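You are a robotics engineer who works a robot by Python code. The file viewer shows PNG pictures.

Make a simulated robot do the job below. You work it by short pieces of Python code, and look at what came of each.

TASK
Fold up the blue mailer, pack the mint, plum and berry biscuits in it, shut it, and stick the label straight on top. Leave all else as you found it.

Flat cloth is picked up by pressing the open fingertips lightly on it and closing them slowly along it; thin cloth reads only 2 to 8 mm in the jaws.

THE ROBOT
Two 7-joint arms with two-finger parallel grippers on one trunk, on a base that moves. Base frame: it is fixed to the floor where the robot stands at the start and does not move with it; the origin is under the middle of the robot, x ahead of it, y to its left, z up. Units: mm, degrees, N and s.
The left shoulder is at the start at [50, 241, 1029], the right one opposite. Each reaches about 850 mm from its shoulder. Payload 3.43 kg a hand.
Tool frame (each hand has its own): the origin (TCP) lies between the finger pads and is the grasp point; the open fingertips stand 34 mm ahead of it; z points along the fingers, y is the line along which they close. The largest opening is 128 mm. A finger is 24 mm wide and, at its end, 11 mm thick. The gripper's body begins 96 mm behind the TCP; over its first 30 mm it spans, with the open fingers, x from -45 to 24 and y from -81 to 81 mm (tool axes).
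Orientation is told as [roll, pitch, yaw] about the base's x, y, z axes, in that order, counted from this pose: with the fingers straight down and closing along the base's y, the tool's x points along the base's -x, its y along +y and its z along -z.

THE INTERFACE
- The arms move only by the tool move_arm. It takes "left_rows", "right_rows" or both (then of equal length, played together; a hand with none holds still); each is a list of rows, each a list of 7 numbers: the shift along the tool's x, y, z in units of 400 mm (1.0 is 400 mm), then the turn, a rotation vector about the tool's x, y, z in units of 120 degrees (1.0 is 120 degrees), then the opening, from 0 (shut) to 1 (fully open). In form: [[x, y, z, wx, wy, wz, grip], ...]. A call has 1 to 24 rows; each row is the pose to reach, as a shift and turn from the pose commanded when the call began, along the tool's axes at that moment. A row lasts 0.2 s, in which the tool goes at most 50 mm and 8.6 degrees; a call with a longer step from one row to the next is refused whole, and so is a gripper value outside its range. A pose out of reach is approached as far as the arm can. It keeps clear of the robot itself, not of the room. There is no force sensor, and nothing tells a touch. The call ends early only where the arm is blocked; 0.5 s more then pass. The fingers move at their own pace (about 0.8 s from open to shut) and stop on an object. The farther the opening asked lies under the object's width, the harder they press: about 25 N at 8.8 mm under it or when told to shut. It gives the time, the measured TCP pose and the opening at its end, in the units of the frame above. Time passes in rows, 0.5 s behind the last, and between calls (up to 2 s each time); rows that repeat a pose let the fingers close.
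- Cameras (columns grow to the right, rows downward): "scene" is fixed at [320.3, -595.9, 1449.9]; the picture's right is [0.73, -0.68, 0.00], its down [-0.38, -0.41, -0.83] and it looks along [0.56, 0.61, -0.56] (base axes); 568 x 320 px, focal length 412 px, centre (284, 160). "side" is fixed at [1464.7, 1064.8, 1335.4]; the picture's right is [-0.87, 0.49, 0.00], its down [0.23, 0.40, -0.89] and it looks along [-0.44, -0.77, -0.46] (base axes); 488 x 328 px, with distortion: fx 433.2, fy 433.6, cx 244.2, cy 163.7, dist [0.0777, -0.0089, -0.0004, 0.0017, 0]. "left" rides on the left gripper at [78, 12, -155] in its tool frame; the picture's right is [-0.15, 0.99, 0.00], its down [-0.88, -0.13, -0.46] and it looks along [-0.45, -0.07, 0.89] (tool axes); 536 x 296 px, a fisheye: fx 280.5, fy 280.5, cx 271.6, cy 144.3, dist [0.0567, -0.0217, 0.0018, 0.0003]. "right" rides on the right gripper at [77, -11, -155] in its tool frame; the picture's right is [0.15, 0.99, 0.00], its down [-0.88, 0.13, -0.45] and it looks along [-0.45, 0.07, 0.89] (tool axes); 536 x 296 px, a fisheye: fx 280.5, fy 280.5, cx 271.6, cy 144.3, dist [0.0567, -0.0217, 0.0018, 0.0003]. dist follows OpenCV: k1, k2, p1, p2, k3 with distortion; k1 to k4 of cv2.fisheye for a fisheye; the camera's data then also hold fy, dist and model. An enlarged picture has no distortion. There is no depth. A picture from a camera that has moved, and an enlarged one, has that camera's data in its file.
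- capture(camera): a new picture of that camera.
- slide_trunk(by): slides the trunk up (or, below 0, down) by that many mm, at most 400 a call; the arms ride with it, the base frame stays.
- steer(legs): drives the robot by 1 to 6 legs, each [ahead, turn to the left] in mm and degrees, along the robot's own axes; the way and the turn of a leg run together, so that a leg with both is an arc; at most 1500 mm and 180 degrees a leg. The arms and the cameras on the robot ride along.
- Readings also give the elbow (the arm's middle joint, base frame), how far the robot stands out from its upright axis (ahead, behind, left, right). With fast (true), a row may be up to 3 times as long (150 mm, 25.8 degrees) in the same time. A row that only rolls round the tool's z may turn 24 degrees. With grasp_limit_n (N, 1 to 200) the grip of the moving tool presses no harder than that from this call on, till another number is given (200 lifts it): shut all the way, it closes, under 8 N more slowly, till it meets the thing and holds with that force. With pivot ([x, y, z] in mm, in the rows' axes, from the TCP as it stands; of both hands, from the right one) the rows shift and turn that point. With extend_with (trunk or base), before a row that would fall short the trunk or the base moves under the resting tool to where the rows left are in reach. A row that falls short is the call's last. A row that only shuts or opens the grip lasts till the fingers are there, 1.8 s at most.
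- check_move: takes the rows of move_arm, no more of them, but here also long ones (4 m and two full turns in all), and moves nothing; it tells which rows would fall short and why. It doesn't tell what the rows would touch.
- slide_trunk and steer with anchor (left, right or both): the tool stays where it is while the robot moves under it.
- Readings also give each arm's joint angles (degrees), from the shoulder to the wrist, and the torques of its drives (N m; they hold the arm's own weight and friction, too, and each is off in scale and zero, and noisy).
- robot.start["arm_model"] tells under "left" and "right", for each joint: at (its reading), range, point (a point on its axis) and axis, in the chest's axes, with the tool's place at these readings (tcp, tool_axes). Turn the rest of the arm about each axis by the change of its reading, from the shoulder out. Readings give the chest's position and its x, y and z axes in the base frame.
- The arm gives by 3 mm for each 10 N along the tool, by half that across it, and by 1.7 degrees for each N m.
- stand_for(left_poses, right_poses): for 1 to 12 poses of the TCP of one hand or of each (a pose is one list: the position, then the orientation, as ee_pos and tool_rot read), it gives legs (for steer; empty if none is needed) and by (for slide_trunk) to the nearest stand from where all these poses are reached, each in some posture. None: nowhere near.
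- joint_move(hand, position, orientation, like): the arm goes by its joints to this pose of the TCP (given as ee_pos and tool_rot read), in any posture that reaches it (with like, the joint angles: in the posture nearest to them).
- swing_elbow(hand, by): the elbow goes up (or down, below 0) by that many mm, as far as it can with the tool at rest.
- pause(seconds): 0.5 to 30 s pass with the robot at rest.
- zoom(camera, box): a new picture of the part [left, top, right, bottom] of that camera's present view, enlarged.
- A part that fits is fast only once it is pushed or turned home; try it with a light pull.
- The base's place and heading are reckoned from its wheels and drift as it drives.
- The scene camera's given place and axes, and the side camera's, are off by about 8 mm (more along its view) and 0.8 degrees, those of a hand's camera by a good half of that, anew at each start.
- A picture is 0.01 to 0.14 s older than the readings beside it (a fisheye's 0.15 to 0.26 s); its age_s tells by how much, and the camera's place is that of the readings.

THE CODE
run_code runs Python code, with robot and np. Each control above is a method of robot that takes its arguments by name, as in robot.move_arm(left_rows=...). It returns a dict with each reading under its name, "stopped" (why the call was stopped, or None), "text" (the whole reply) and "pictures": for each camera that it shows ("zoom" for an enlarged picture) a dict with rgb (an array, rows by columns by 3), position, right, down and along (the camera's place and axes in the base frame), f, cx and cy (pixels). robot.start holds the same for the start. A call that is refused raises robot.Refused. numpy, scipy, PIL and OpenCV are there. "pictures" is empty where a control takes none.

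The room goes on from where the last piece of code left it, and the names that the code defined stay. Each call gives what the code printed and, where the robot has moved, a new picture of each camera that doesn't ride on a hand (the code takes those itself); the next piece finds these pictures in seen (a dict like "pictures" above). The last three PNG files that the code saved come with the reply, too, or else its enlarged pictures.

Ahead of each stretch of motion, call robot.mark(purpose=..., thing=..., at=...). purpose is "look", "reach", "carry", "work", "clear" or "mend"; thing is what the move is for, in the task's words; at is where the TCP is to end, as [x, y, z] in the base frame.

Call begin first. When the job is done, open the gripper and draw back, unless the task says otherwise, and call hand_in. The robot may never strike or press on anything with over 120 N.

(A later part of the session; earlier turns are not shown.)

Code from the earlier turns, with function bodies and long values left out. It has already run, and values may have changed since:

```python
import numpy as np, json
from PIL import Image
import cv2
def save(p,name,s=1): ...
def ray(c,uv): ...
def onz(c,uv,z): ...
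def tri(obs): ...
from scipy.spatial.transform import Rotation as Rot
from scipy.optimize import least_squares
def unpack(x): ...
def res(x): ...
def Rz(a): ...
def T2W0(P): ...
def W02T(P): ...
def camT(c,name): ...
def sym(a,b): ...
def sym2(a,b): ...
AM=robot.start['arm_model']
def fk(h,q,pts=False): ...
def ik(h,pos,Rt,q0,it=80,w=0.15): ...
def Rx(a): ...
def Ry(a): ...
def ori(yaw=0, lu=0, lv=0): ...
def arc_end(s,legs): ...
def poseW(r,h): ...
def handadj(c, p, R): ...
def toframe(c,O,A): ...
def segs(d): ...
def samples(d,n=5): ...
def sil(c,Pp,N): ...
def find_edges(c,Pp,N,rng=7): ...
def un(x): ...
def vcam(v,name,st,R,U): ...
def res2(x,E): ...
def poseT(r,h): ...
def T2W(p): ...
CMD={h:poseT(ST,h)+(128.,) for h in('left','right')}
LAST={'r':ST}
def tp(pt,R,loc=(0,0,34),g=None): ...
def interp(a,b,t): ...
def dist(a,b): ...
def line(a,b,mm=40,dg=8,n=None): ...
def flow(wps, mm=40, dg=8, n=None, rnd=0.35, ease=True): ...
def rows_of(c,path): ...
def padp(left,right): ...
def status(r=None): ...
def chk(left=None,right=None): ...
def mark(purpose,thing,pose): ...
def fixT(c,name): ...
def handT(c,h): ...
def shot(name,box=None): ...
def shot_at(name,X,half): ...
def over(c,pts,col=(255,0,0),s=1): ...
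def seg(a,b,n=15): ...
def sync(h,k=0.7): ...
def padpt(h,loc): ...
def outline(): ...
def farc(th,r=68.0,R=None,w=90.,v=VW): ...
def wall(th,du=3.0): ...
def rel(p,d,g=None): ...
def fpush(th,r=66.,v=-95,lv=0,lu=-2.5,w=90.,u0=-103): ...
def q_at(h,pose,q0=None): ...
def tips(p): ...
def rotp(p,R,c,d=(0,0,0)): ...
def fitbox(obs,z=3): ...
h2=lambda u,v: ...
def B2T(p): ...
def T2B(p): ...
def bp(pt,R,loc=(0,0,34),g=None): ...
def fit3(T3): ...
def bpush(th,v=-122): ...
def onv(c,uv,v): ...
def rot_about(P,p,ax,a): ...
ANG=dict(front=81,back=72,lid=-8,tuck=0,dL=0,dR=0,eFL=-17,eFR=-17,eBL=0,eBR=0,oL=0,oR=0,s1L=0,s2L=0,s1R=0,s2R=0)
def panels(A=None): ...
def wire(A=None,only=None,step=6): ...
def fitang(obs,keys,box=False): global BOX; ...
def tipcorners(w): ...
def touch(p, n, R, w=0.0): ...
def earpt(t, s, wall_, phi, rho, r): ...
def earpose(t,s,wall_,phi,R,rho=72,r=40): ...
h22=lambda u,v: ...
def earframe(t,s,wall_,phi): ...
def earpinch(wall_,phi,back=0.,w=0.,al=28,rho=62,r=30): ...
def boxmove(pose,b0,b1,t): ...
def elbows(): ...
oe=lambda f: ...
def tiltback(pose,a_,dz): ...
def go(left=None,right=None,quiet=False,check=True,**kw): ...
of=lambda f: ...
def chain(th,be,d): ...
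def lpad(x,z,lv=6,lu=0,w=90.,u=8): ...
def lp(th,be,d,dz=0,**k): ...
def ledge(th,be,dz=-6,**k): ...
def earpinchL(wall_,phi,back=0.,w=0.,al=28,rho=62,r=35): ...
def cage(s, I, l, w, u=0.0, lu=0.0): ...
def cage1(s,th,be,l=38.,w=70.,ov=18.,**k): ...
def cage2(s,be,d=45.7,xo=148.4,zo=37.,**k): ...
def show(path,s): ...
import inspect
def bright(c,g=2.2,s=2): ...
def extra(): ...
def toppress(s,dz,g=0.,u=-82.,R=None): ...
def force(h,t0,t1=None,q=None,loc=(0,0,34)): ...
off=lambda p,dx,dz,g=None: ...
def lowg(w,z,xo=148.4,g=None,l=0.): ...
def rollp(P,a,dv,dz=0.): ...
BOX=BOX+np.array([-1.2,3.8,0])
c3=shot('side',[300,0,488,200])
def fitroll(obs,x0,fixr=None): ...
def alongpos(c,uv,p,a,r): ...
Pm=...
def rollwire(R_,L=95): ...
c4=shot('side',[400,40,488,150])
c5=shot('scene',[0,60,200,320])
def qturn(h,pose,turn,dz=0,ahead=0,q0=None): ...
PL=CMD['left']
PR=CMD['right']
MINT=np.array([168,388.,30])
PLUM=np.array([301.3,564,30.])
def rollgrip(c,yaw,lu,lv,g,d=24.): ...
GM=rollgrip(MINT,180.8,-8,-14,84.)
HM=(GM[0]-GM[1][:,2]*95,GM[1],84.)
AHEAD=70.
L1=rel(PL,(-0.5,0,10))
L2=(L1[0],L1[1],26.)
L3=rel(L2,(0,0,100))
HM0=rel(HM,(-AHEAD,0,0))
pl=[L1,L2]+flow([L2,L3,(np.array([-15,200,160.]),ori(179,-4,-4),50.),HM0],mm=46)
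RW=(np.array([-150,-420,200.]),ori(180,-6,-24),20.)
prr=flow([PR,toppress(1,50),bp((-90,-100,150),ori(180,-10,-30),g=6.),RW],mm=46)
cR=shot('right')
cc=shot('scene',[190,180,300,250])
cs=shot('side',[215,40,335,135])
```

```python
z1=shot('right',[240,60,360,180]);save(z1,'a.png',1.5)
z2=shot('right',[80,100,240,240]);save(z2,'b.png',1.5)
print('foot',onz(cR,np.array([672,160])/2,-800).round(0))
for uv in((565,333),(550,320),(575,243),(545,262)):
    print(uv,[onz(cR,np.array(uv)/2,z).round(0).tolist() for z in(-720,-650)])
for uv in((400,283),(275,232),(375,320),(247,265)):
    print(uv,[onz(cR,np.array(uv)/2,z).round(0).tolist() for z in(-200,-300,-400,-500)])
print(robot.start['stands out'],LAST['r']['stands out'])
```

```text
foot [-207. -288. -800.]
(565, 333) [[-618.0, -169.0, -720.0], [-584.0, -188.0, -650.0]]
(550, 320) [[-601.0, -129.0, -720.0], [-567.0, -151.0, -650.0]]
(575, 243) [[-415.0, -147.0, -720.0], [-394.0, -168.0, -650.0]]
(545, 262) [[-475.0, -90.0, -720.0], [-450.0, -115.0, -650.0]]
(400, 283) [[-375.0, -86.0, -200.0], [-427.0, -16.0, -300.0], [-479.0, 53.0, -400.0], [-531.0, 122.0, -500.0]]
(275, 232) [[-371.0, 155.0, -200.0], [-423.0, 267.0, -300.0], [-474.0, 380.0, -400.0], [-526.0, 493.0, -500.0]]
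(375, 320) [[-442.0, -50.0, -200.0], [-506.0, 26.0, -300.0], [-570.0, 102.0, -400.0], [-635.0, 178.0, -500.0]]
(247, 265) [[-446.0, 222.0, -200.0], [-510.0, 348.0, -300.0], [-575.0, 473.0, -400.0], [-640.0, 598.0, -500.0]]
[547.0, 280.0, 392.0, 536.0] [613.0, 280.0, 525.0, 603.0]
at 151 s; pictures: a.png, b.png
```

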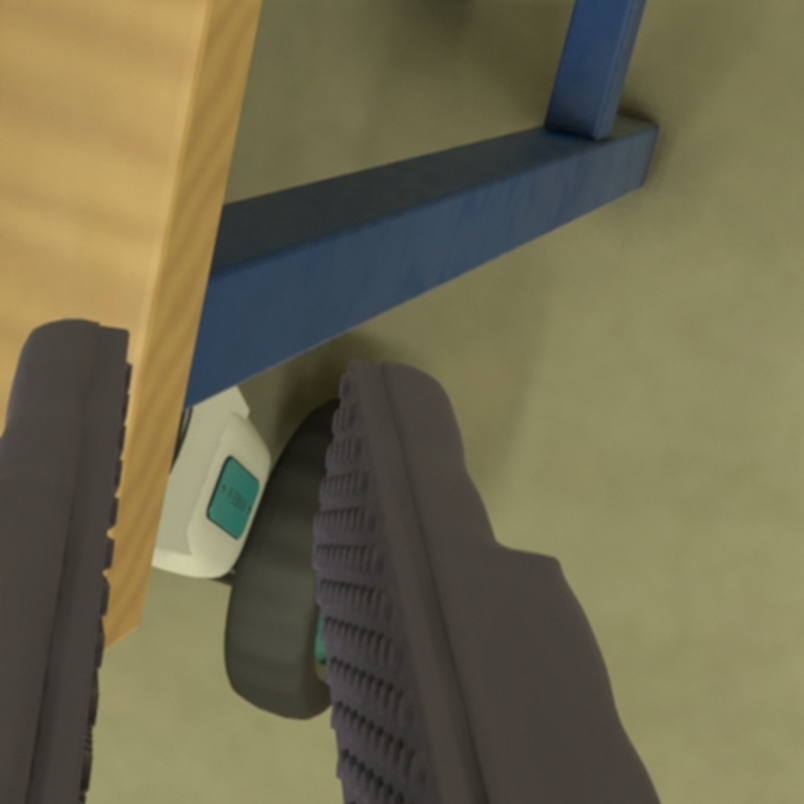

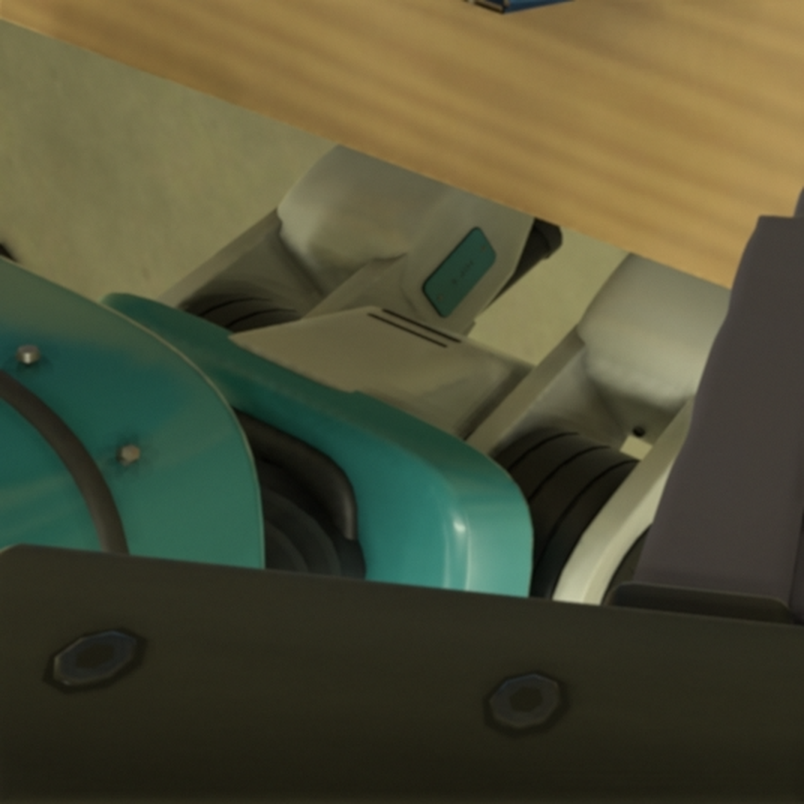

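```python
mark('reach','mint biscuits',HM)
r0=LAST['r'];before={h:poseT(r0,h) for h in('left','right')}
r=robot.steer(legs=[[AHEAD,0]]);LAST['r']=r
print(r['stopped'],r['time'],r0['robot x, y, heading'],r['robot x, y, heading'])
for h in('left','right'):
    a=poseT(r,h);dR=a[1]@before[h][1].T;print(h,(a[0]-before[h][0]).round(1),np.degrees(Rot.from_matrix(dR).as_rotvec()).round(2))
    CMD[h]=(CMD[h][0]+a[0]-before[h][0],dR@CMD[h][1],CMD[h][2])
status()
cL=shot('left');save(cL,'a.png',2)
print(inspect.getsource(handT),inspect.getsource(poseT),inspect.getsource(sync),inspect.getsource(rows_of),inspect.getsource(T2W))
```

```text
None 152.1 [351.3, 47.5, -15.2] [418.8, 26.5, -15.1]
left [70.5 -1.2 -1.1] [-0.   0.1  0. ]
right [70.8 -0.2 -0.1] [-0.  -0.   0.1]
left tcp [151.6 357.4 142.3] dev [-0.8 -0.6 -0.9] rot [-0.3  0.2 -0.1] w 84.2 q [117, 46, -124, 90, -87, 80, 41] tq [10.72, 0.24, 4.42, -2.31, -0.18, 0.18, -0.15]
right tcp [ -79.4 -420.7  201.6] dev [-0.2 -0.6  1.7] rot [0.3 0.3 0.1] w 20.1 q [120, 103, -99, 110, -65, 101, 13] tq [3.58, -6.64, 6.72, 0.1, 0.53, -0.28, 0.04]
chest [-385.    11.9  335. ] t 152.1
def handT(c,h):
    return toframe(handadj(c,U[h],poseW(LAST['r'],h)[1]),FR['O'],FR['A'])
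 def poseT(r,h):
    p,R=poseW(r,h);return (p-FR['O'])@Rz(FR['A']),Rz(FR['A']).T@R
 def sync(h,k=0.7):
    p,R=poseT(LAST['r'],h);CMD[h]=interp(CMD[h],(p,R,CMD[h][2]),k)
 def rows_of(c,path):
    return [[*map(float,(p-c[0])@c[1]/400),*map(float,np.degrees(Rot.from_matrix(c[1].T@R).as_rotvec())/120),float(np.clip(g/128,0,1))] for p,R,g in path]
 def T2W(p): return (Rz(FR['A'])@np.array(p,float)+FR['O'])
at 152 s; pictures: scene, side, a.png
```

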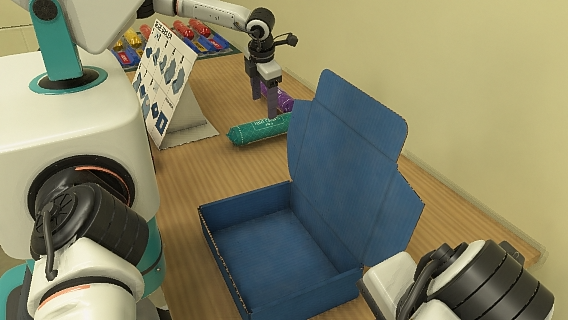

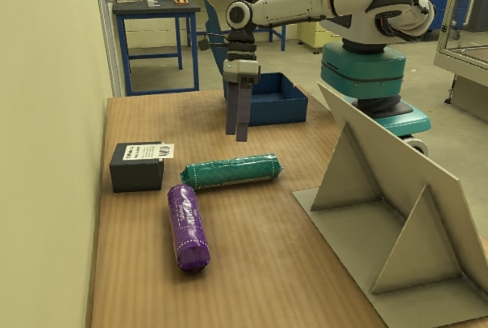

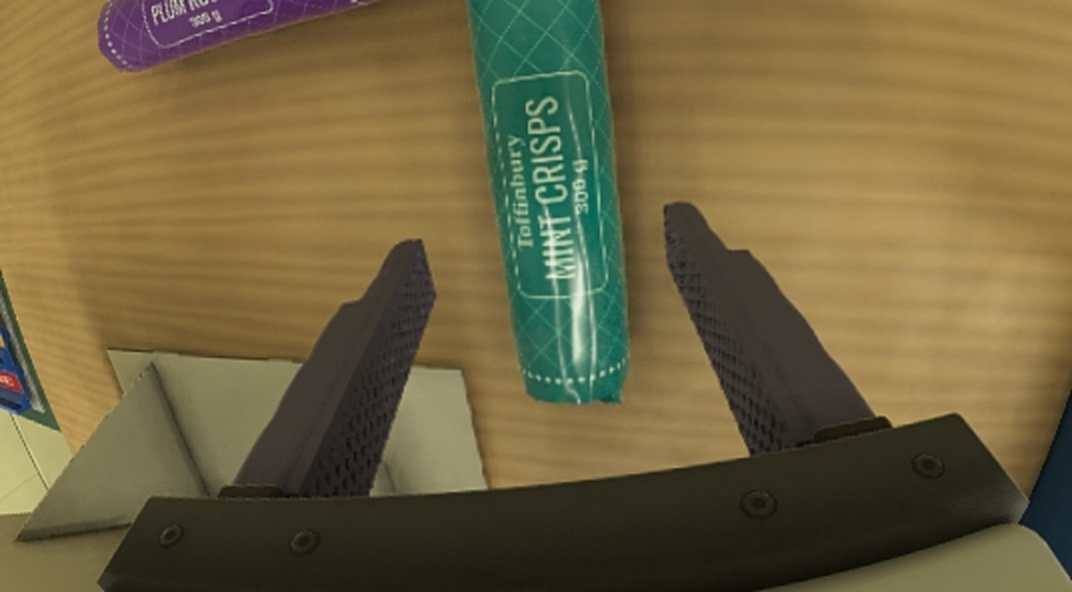

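```python
def fingerwire(h):
    p,R=poseT(LAST['r'],h);w=LAST['r'][h+'_gripper_width'];L=[]
    for s in(1,-1):
        for x in(-12,12):
            for y in(w/2,w/2+11): L+=[p+R@[x,s*y,z] for z in np.arange(-6,35,4)]
    return np.array(L)
pT=poseT(LAST['r'],'left')[0]
cs=shot_at('side',pT,32);Image.fromarray(over(cs,fingerwire('left'),s=2)).save('a.png')
cc=shot_at('scene',pT,32);Image.fromarray(over(cc,fingerwire('left'),s=2)).save('b.png')
M2=fitroll([(cL,p) for p in((470,20),(481,120),(503,250),(520,360),(599,20),(613,120),(626,250),(630,350))],(168,388,0))
print([alongpos(cL,uv,*M2) for uv in((541,75),(567,297),(577,379))])
Image.fromarray(over(cL,np.vstack([rollwire(M2,93),rollwire((PLUM,Pm[1],30),93),wire(only=['floor'])]),s=2)).save('c.png')
```

```text
[168.1 383.8  30.3] yaw 1.4 r 30.3 [-0.4  1.  -0.3 -0.2 -0.6  0.6  1.  -1. ]
[52.6, -46.8, -89.8]
at 152 s; pictures: a.png, b.png, c.png
```

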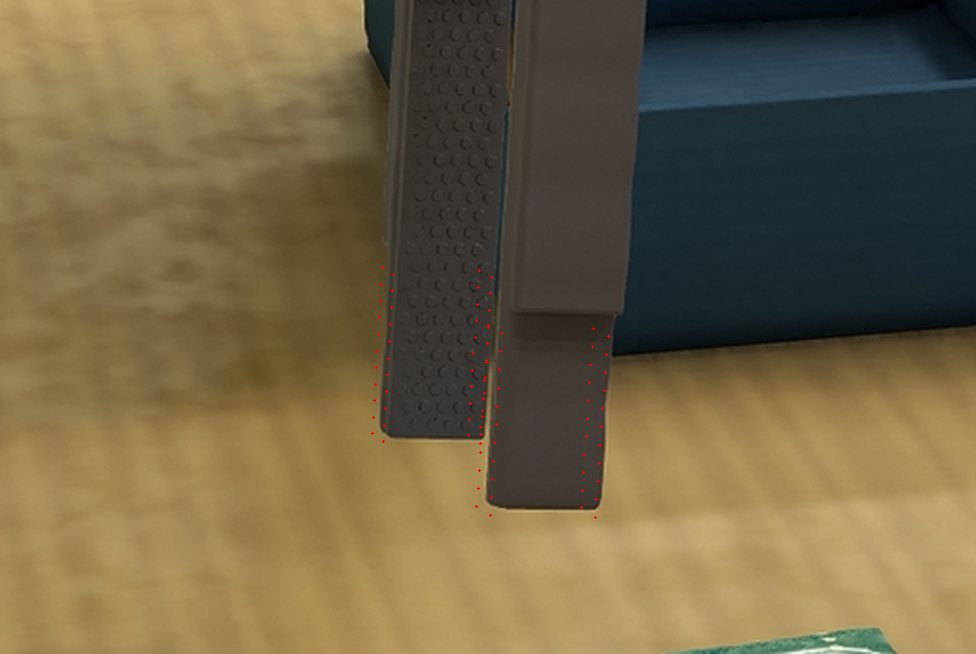

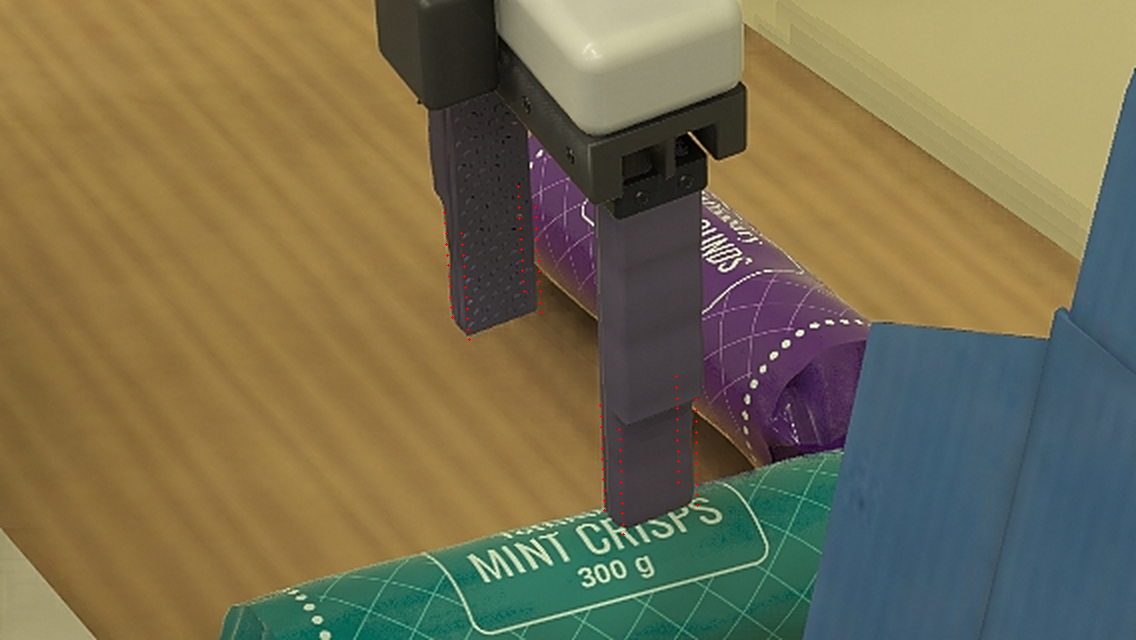

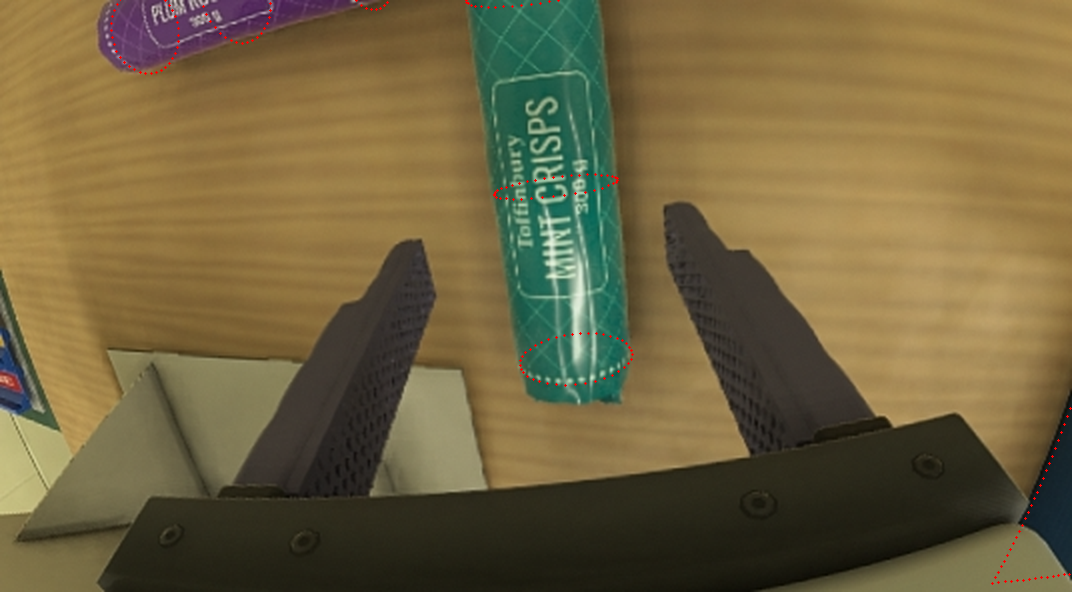

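```python
from scipy.spatial import cKDTree
def boxpts(lo,hi,st=7):
    ax=[np.linspace(a,b,max(2,int((b-a)/st)+1)) for a,b in zip(lo,hi)];G=np.stack(np.meshgrid(*ax,indexing='ij'),-1).reshape(-1,3)
    return G[((np.abs(G-lo)<1e-6)|(np.abs(G-hi)<1e-6)).any(1)]
def cylpts(p,a,r,L0,L1,st=7):
    a=np.array(a,float);n=np.cross(a,[0.3,0.2,1]);n/=np.linalg.norm(n);m=np.cross(a,n);t=np.linspace(0,2*np.pi,int(2*np.pi*r/st)+2)
    return np.vstack([p+a*s+r*(np.outer(np.cos(t),n)+np.outer(np.sin(t),m)) for s in np.linspace(L0,L1,int((L1-L0)/st)+2)])
def handpts(h,w):
    s=1 if h=='left' else -1
    F=np.vstack([boxpts(np.array([-12,w/2,-6.]),np.array([12,w/2+11,34.]),4),boxpts(np.array([-14,w/2,-96.]),np.array([14,w/2+16,-6.]),5)])
    B=np.vstack([boxpts(np.array([-28,-77,-150.]),np.array([26,77,-96.])),boxpts(np.array([-46,-40,-155.]),np.array([-28,40,-100.])),cylpts(np.zeros(3),(0,0,1),44,-285,-150),
                 boxpts(np.array([62,s*12-22,-196.]),np.array([110,s*12+22,-148.])),boxpts(np.array([40,s*8-8,-190.]),np.array([62,s*8+8,-170.]))])
    return {'fingers':np.vstack([F,F*[1,-1,1]]),'body':B}
def polypts(P,st=5):
    o=P[0];e1=P[1]-P[0];e1/=np.linalg.norm(e1);n=np.cross(e1,P[-1]-P[0]);n/=np.linalg.norm(n);e2=np.cross(n,e1);Q=np.column_stack([(P-o)@e1,(P-o)@e2]).astype(np.float32)
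    G=np.stack(np.meshgrid(np.arange(Q[:,0].min(),Q[:,0].max(),st),np.arange(Q[:,1].min(),Q[:,1].max(),st)),-1).reshape(-1,2)
    G=G[[cv2.pointPolygonTest(Q,(float(a),float(b)),False)>=0 for a,b in G]]
    E=np.vstack([np.linspace(p,q,max(2,int(np.linalg.norm(p-q)/3))) for p,q in zip(P,np.roll(P,-1,0))])
    return np.vstack([o+np.outer(G[:,0],e1)+np.outer(G[:,1],e2),E])
def boxobst(A=None,keys=('front','back','lid','tuck','dL','dR','oL','oR','iL','iR')):
    Pn=panels(A);return {k:polypts(Pn[k])@Rz(BOX[2]).T+[BOX[0],BOX[1],0] for k in keys}
def clear(h,path,obst,held=None,sub=3,lim=25):
    T={k:cKDTree(v) for k,v in obst.items()};res={}
    dense=[path[0]]+[interp(a,b,t) for a,b in zip(path,path[1:]) for t in np.linspace(0,1,sub+1)[1:]]
    for i,(p,R,g) in enumerate(dense):
        parts=handpts(h,held[1] if held else g)
        if held: parts['load']=held[0]
        for n,X in parts.items():
            Xw=X@R.T+p;d=Xw[:,2].min()
            if d<res.get((n,'table'),(lim,))[0]: res[(n,'table')]=(round(float(d),1),round(i/sub,1))
            for k,t in T.items():
                d=t.query(Xw,distance_upper_bound=lim)[0].min()
                if d<res.get((n,k),(lim,))[0]: res[(n,k)]=(round(float(d),1),round(i/sub,1))
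    print('clearance',res)
ANG.update(oL=90,s1L=90,s2L=90,eFL=90,eBL=90,front=86,back=86,lid=-6)
cc=shot('scene',[170,50,450,320]);Image.fromarray(over(cc,wire(only=['front','back','lid','tuck','d','oL','oR','floor']),s=2)).save('a.png')
cs=shot('side',[190,0,340,135]);Image.fromarray(over(cs,wire(only=['front','back','lid','tuck','d','oL','oR','floor']),s=2)).save('b.png')
c6=shot('scene',[100,20,260,150]);save(c6,'c.png',2)
```

```text
at 152 s; pictures: a.png, b.png, c.png
```

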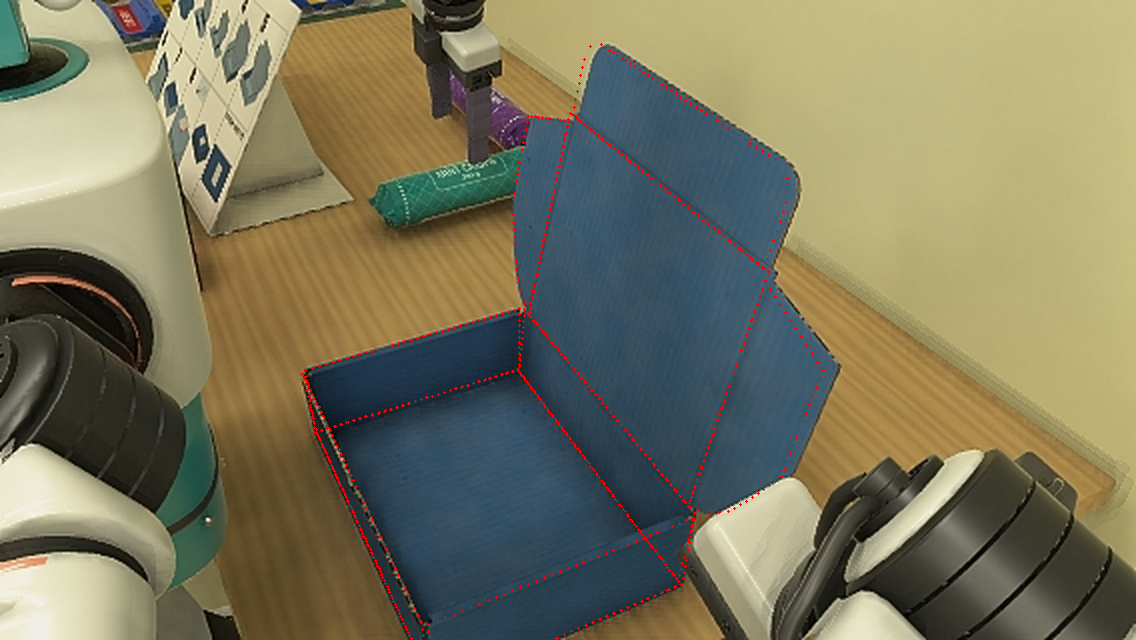

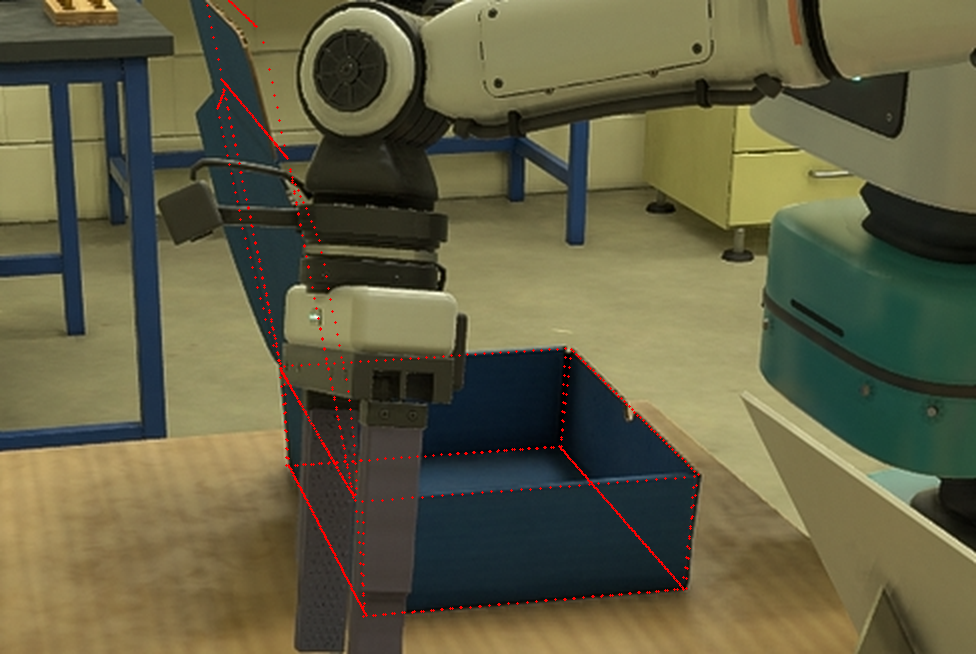

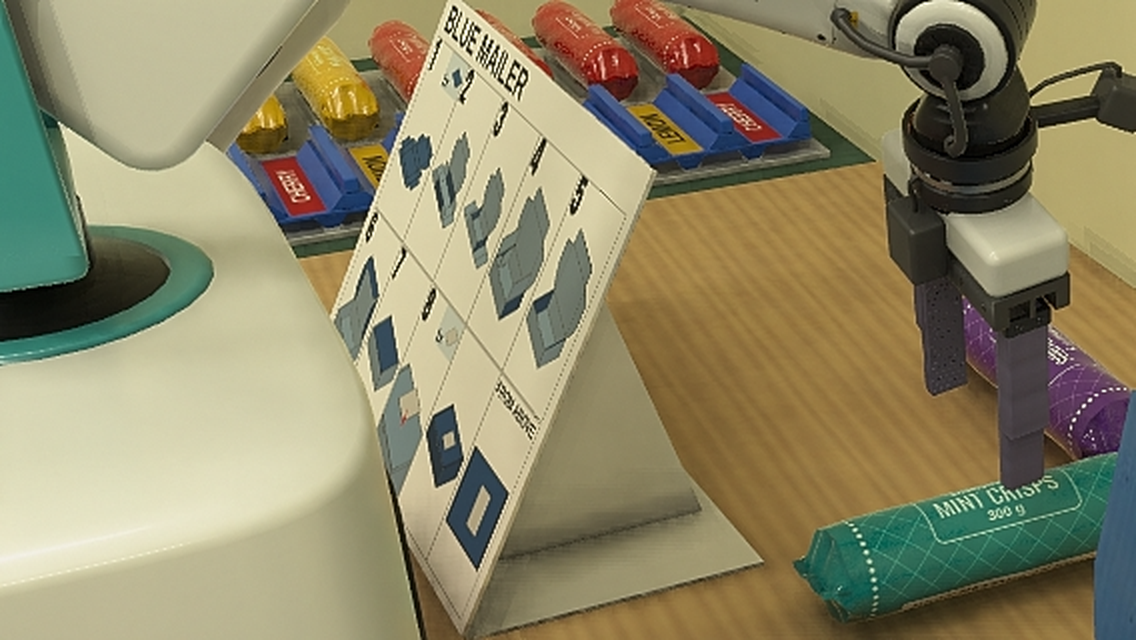

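```python
ANG.update(lid=-7.5)
X,e=tri([(c6,np.array([654,172])/2),(cs,np.array([745,393])/2)]);print(X.round(0),e)
Xb=onz(c6,np.array([467,634])/2,1);print(Xb.round(0),onz(c6,np.array([762,564])/2,1).round(0))
SHEET=polypts(np.array([Xb,X,X+[0,424,0],Xb+[0,424,0]]),7)
DISP=boxpts(np.array([296,255,0.]),np.array([432,362,78.]))
MINT=np.array([171,384.3,30.3])
GM=rollgrip(MINT,181.4,-8,-14,78.)
def inbox(u,v,z,lu,lv,g,d=24.,yaw=90): return bp((u,v,z),ori(yaw,lu,lv),(0,0,d),g)
# keep the roll level: its axis in the tool frame must stay horizontal
axM=GM[1].T@np.array([np.cos(np.radians(1.4)),np.sin(np.radians(1.4)),0]);print(axM.round(3))
def carryR(G,dyaw,spin,ax):
    a=G[1]@ax;return Rz(dyaw)@Rot.from_rotvec(np.radians(spin)*a).as_matrix()@G[1]
def held(c,G,dyaw,spin,ax,g=0.,d=24.): return tp(np.array(c,float),carryR(G,dyaw,spin,ax),(0,0,d),g)
dy=BOX[2]-90-1.4
uM=57.
car=[held(MINT,GM,0,0,axM),held(MINT+[-10,-10,110],GM,-4,0,axM),held((30,215,145),GM,-55,0,axM),held(B2T((35,30,135)),GM,dy,0,axM),held(B2T((uM-6,0,105)),GM,dy,0,axM),held(B2T((uM,0,45)),GM,dy,0,axM)]
print(car[-1][1][:,2])
pm=flow(car,mm=46)
loadM=cylpts(np.array([0,0,24.]),axM,30.3,-125,125)
ob=boxobst();ob.update(sheet=SHEET,disp=DISP,plum=cylpts(PLUM,Pm[1],30,-125,125))
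clear('left',[CMD['left'],GM],ob)
clear('left',pm+[held(B2T((uM,0,33)),GM,dy,0,axM)],ob,held=(loadM,60.))
chk(left=[GM]+pm)
print(len(pm),q_at('left',pm[-1]))
```

```text
[  2. 461. 263.] [0.7, 0.7]
[-142.  465.    1.] [ 44. 461.   1.]
[0.989 0.034 0.141]
[ 0.23246215 -0.15074184 -0.96085287]
clearance {('fingers', 'table'): (7.1, 1.0)}
clearance {('load', 'disp'): (2.6, 0.0), ('load', 'dL'): (1.0, 9.0), ('load', 'lid'): (0.7, 10.0), ('load', 'oL'): (9.1, 14.7), ('load', 'iL'): (5.0, 14.7), ('fingers', 'lid'): (15.7, 15.7), ('load', 'iR'): (15.0, 16.0), ('fingers', 'back'): (8.8, 18.0), ('load', 'oR'): (21.6, 16.0), ('load', 'back'): (20.9, 18.0), ('load', 'table'): (2.7, 18.0), ('fingers', 'table'): (12.0, 18.0), ('body', 'lid'): (24.9, 18.0)}
19 rows: every row is in reach
18 (array([  95.,    3., -101.,  101., -103.,   72.,   11.]), np.float64(0.0), 26)
at 152 s; pictures: scene, side
```

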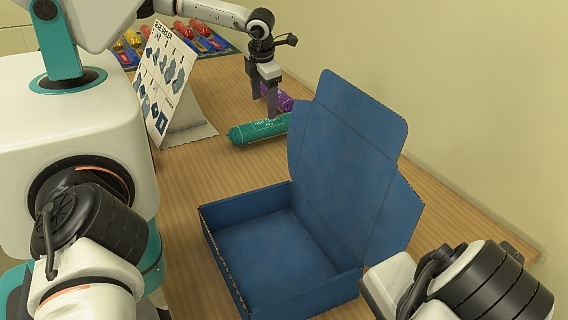

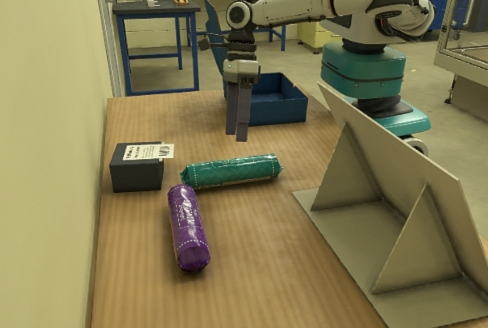

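```python
car=[held(MINT,GM,0,0,axM),held(MINT+[-25,0,105],GM,-3,0,axM),held((40,290,140),GM,-58,0,axM),held((-20,130,145),GM,dy,0,axM),held(B2T((38,0,140)),GM,dy,0,axM),held(B2T((uM-4,0,100)),GM,dy,0,axM),held(B2T((uM,0,48)),GM,dy,0,axM)]
pm=flow(car,mm=46)
clear('left',pm+[held(B2T((uM,0,33)),GM,dy,0,axM)],ob,held=(loadM,60.))
mark('reach','mint biscuits',GM)
ok=go(left=flow([CMD['left'],GM],mm=36)+[(GM[0],GM[1],0.)]);extra()
cL=shot('left');save(cL,'a.png',2)
cs=shot('side',[160,110,310,210]);save(cs,'b.png',2)
```

```text
clearance {('load', 'disp'): (6.1, 0.0), ('load', 'plum'): (23.3, 0.0), ('load', 'dL'): (10.8, 10.3), ('load', 'oL'): (17.7, 17.7), ('load', 'iL'): (13.0, 17.7), ('load', 'iR'): (15.0, 18.3), ('load', 'oR'): (21.6, 18.3), ('fingers', 'back'): (8.8, 21.0), ('fingers', 'lid'): (15.6, 19.0), ('load', 'back'): (20.9, 21.0), ('load', 'table'): (2.7, 21.0), ('fingers', 'table'): (12.0, 21.0), ('body', 'lid'): (24.9, 21.0)}
left tcp [166.9 378.4  54.2] dev [-0.8 -0.   0.9] rot [-0.3  0.4 -0.2] w 62.7 q [106, 45, -125, 84, -92, 70, 41] tq [11.09, 0.4, 4.53, -1.17, -0.22, 0.28, -0.05]
right tcp [ -79.4 -420.7  201.7] dev [-0.2 -0.6  1.8] rot [ 0.3  0.2 -0.1] w 20.1 q [120, 103, -99, 110, -65, 101, 13] tq [3.42, -6.9, 6.73, 0.0, 0.51, -0.27, 0.03]
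chest [-384.9   11.8  335. ] t 154.8
elbows [array([-110.,  462.,  389.]), array([-376., -535.,  304.])]
at 155 s; pictures: scene, side, a.png, b.png
```

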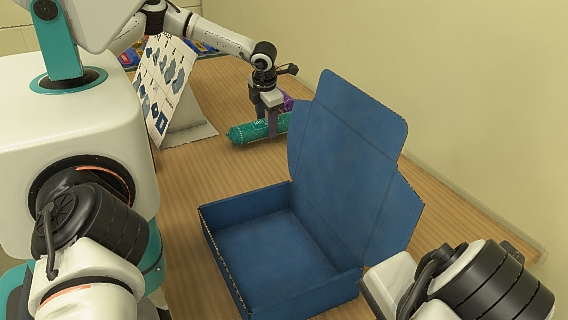

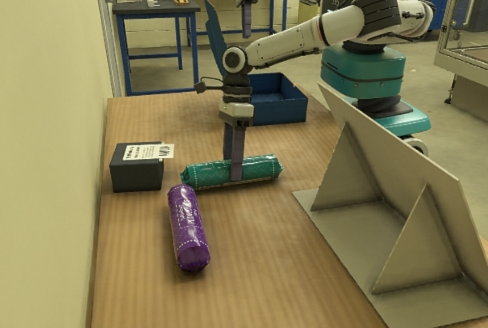

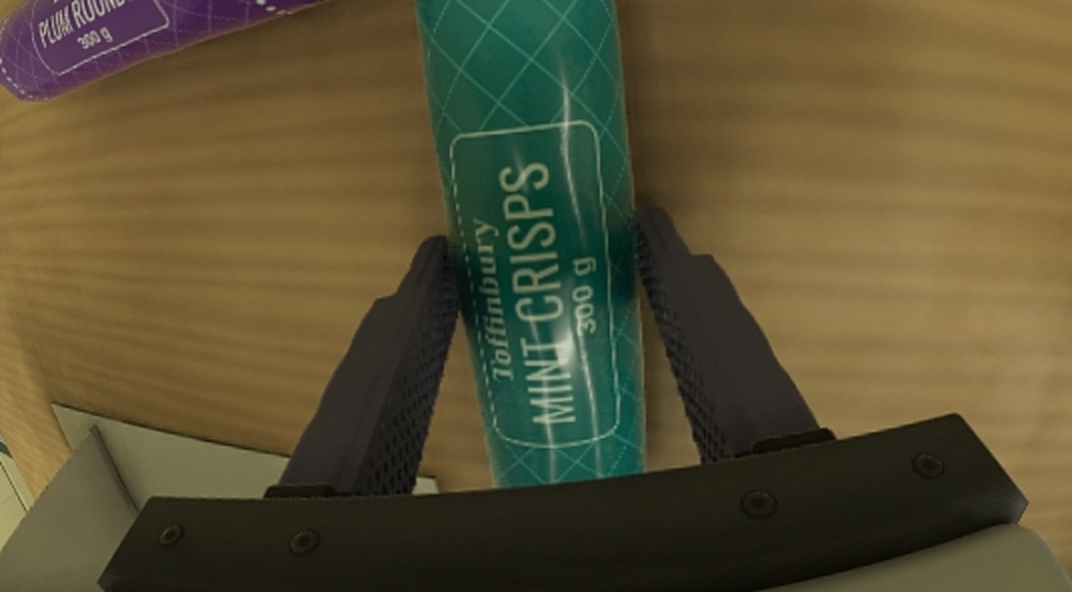

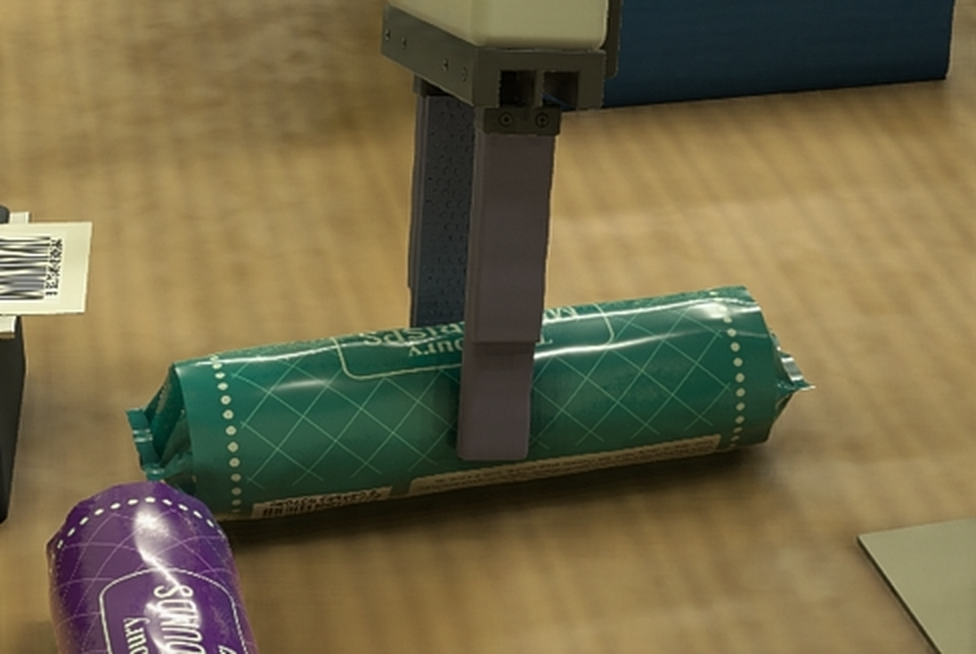

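```python
uM=58.
car=[held(MINT,GM,0,0,axM),held(MINT+[-25,0,105],GM,-3,0,axM),held((32,295,140),GM,-62,0,axM),held((-30,130,145),GM,dy,0,axM),held(B2T((36,0,140)),GM,dy,0,axM),held(B2T((uM-4,0,100)),GM,dy,0,axM),held(B2T((uM,0,50)),GM,dy,0,axM)]
pm=flow(car,mm=46)
loadM=cylpts(np.array([0,0,24.]),axM,31.7,-125,125)
clear('left',pm,ob,held=(loadM,63.))
mark('carry','mint biscuits',held(B2T((uM,0,33.5)),GM,dy,0,axM))
ok=go(left=pm);extra()
cL=shot('left');save(cL,'a.png',2)
cc=shot('scene',[190,150,390,320]);save(cc,'b.png',2)
```

```text
clearance {('load', 'table'): (18.5, 20.0), ('load', 'disp'): (6.0, 0.0), ('load', 'plum'): (21.9, 0.0), ('load', 'dL'): (21.6, 10.3), ('load', 'oL'): (17.4, 17.7), ('load', 'iL'): (12.9, 17.7), ('load', 'oR'): (21.6, 18.3), ('load', 'iR'): (15.0, 18.3), ('fingers', 'back'): (7.7, 20.0), ('fingers', 'lid'): (12.7, 19.0), ('load', 'back'): (19.7, 20.0), ('load', 'lid'): (24.2, 19.0)}
left tcp [  8.2 -82.2  73.4] dev [-1.4 -0.6  0.4] rot [-0.3  0.2 -0.2] w 62.7 q [108, -1, -112, 102, -92, 58, 12] tq [10.91, 5.43, 5.54, -1.68, -0.34, 0.05, -0.16]
right tcp [ -79.1 -420.8  201.8] dev [ 0.  -0.6  1.9] rot [0.2 0.4 0. ] w 20.1 q [120, 103, -99, 110, -65, 101, 13] tq [3.31, -6.94, 6.72, -0.16, 0.52, -0.32, 0.01]
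chest [-384.8   11.8  335.2] t 159.5
elbows [array([-39., 229., 423.]), array([-378., -534.,  308.])]
at 159 s; pictures: scene, side, a.png, b.png
```

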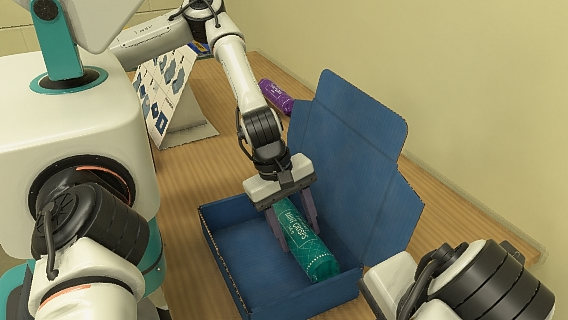

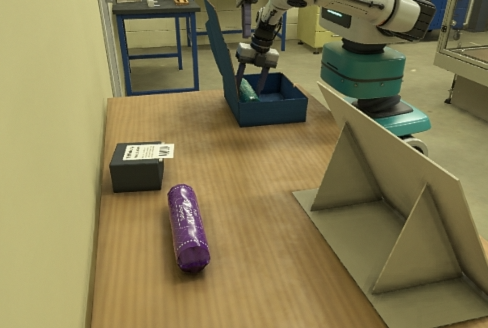

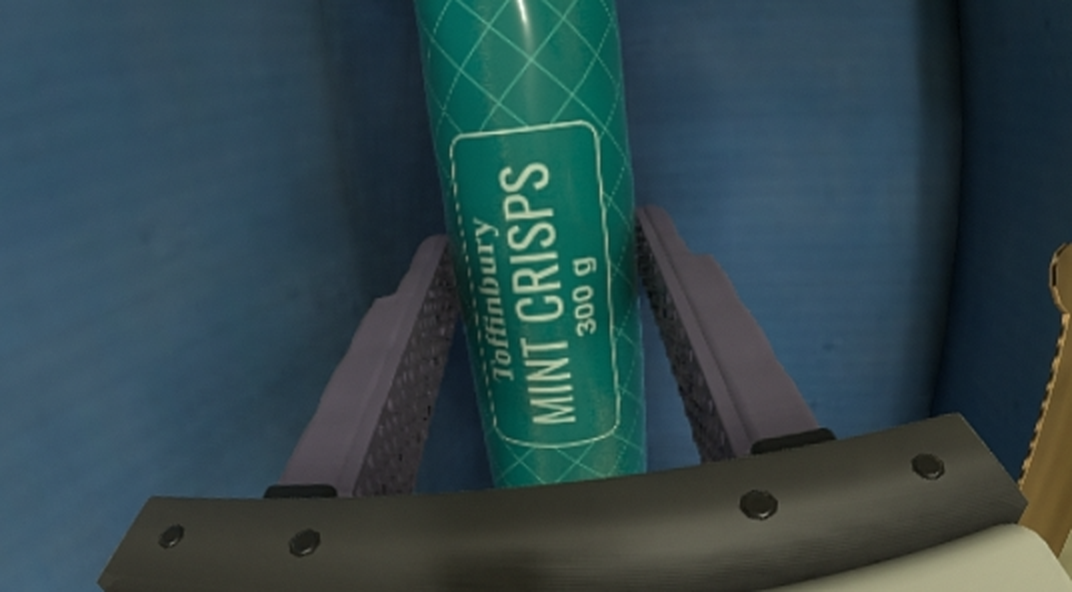

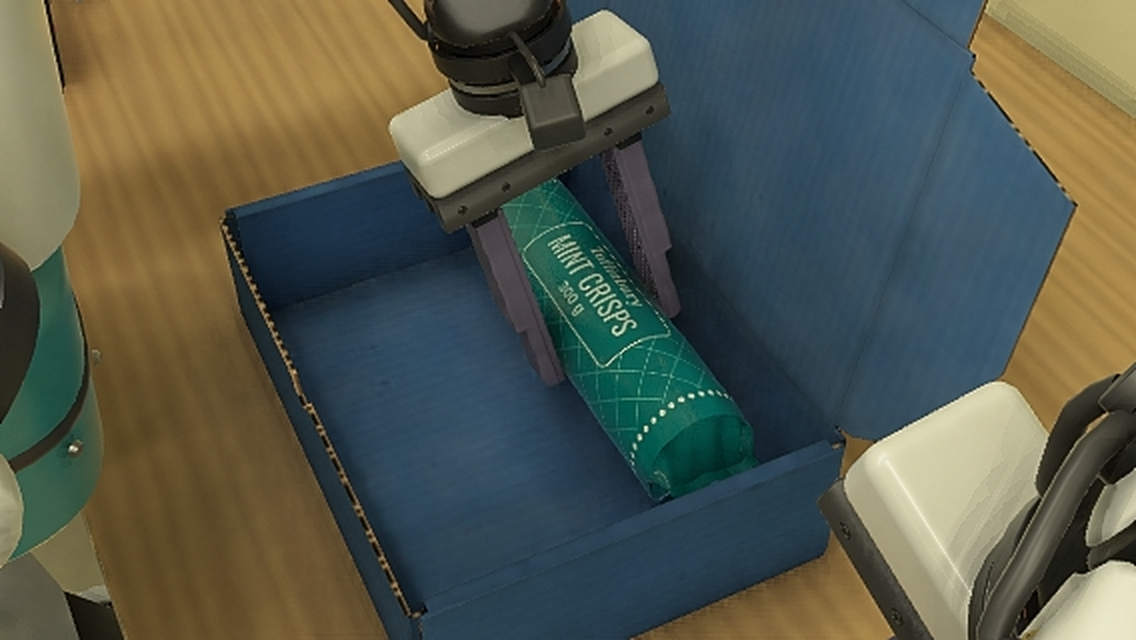

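```python
p,R=poseT(LAST['r'],'left');cen=p+R@[0,0,24]
for ax in(axM,np.array([0.99,0,0.141])):
    a=R@ax;print(T2B(cen).round(1),(a@Rz(BOX[2])).round(3))
def fitroll3(obs,p0,a0,r):
    def mk(x):
        a=Rz(x[1])@a0;n=np.cross([0,0,1],a);return p0+n*x[0],a
    def f(x):
        p,a=mk(x);e=[]
        for c,uv in obs:
            d=ray(c,np.array(uv)/2)[0];m=np.cross(d,a);m/=np.linalg.norm(m);e.append(abs(m@(p-c['position']))-x[2])
        return np.array(e)
    s=least_squares(f,[0,0,r]);p,a=mk(s.x);print(T2B(p).round(1),(a@Rz(BOX[2])).round(3),s.x[2].round(1),s.fun.round(1));return p,a,s.x[2]
Mh=fitroll3([(cL,p) for p in((416,15),(432,140),(492,470),(617,15),(627,120),(646,450))],cen,R@axM,31)
print([alongpos(cL,uv,*Mh) for uv in((522,125),(557,446))])
Mh2=fitroll3([(cc,p) for p in((572,384),(640,475),(562,185),(600,235),(690,343),(745,412))],cen,R@axM,31)
print([alongpos(cc,uv,*Mh2) for uv in((555,226),(640,343),(680,398))])
def rollR(ayaw,al,be):
    # hand across a roll whose axis points along ayaw (camera on that side); al = lean about the roll, be = lean along it toward the camera side
    R0=ori(ayaw+180,0,0);a=Rz(ayaw)@[1,0,0];n=np.cross([0,0,1],a)
    return Rot.from_rotvec(np.radians(al)*a).as_matrix()@Rot.from_rotvec(np.radians(be)*n).as_matrix()@R0
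Rp=rollR(-91.4,18,30);print(Rp.round(2))
aP=Rz(-91.4)@np.array([1.,0,0]);PLUM=np.array([301.3,564,31.7])
GP=tp(PLUM+aP*25,Rp,(0,0,27),78.);HP=(GP[0]-GP[1][:,2]*75,Rp,78.)
print(q_at('left',GP),q_at('left',HP),GP[0]-Rp[:,2]*236)
```

```text
[56.5 -0.7 50.4] [-0.003 -1.     0.005]
[56.5 -0.7 50.4] [ 0.03  -0.999  0.013]
[57.8 -0.7 50.4] [-0.003 -1.     0.005] 31.1 [ 0.   0.4 -0.4  0.2  0.1 -0.3]
[48.1, -53.2]
[56.  -0.7 50.4] [ 0.019 -1.     0.005] 30.8 [ 0.8 -0.8  0.7 -0.6  0.2 -0.3]
[-53.5, 46.8, 88.1]
[[ 0.13 -0.95  0.28]
 [-0.87  0.02  0.49]
 [-0.48 -0.31 -0.82]]
(array([  85.,   34., -101.,   39., -115.,   66.,  -72.]), np.float64(0.0), 37) (array([  94.,   40., -103.,   58., -117.,   76.,  -63.]), np.float64(0.0), 39) [227.114217   409.26633069 248.31708423]
at 159 s; pictures: none, as the robot has not moved
```

```python
Pd=held(B2T((uM+1,-2,33.3)),GM,dy,0,axM)
Po=(Pd[0],Pd[1],70.)
Pu=(Pd[0]-Pd[1][:,2]*85,Pd[1],72.)
go_on=flow([Po,Pu,(np.array([-25,110,170.]),interp(Pu,HP,0.35)[1],76.),(np.array([70,330,175.]),interp(Pu,HP,0.8)[1],78.),HP],mm=47)
ob=boxobst();ob.update(sheet=SHEET,disp=DISP,plum=cylpts(PLUM,aP,31.7,-125,125))
clear('left',go_on+[GP],ob)
mark('carry','mint biscuits',Pd)
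ok=go(left=[interp(CMD['left'],Pd,0.7),Pd,Po]);extra()
if ok:
    mark('reach','plum biscuits',GP)
    ok=go(left=go_on);extra()
cL=shot('left');save(cL,'a.png',2)
cc=shot('scene',[190,150,390,320]);save(cc,'b.png',2)
cs=shot('side',[120,0,420,290]);save(cs,'c.png',2)
```

```text
clearance {('fingers', 'back'): (10.1, 0.0), ('fingers', 'lid'): (14.8, 0.3), ('fingers', 'plum'): (7.4, 18.0), ('fingers', 'table'): (4.8, 18.0)}
left tcp [  7.3 -82.8  57.5] dev [-3.2  0.8  1.2] rot [-0.3  0.2 -0.1] w 69.9 q [106, -2, -114, 101, -94, 57, 13] tq [9.86, 4.79, 4.47, -0.87, -0.08, 0.18, -0.06]
right tcp [ -79.4 -420.7  201.7] dev [-0.2 -0.6  1.8] rot [0.2 0.4 0. ] w 20.1 q [120, 103, -99, 110, -65, 101, 13] tq [3.21, -6.53, 6.74, -0.02, 0.51, -0.28, 0.04]
chest [-385.    11.9  335.2] t 160.5
elbows [array([-37., 228., 415.]), array([-378., -534.,  308.])]
left tcp [272.9 489.9 113.9] dev [ 0.8  1.2 -1.8] rot [-0.1  0.3 -0.1] w 77.5 q [103, 37, -123, 56, -102, 69, -62] tq [12.26, 1.22, 2.95, -2.13, -0.68, 0.09, -0.07]
right tcp [ -79.2 -420.8  201.7] dev [-0.1 -0.6  1.8] rot [ 0.4  0.3 -0. ] w 20.1 q [120, 103, -99, 110, -65, 102, 14] tq [3.33, -7.28, 6.86, -0.12, 0.54, -0.27, 0.03]
chest [-385.2   11.   332.3] t 164.8
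elbows [array([-82., 426., 380.]), array([-376., -537.,  307.])]
at 165 s; pictures: scene, side, a.png, b.png, c.png
```

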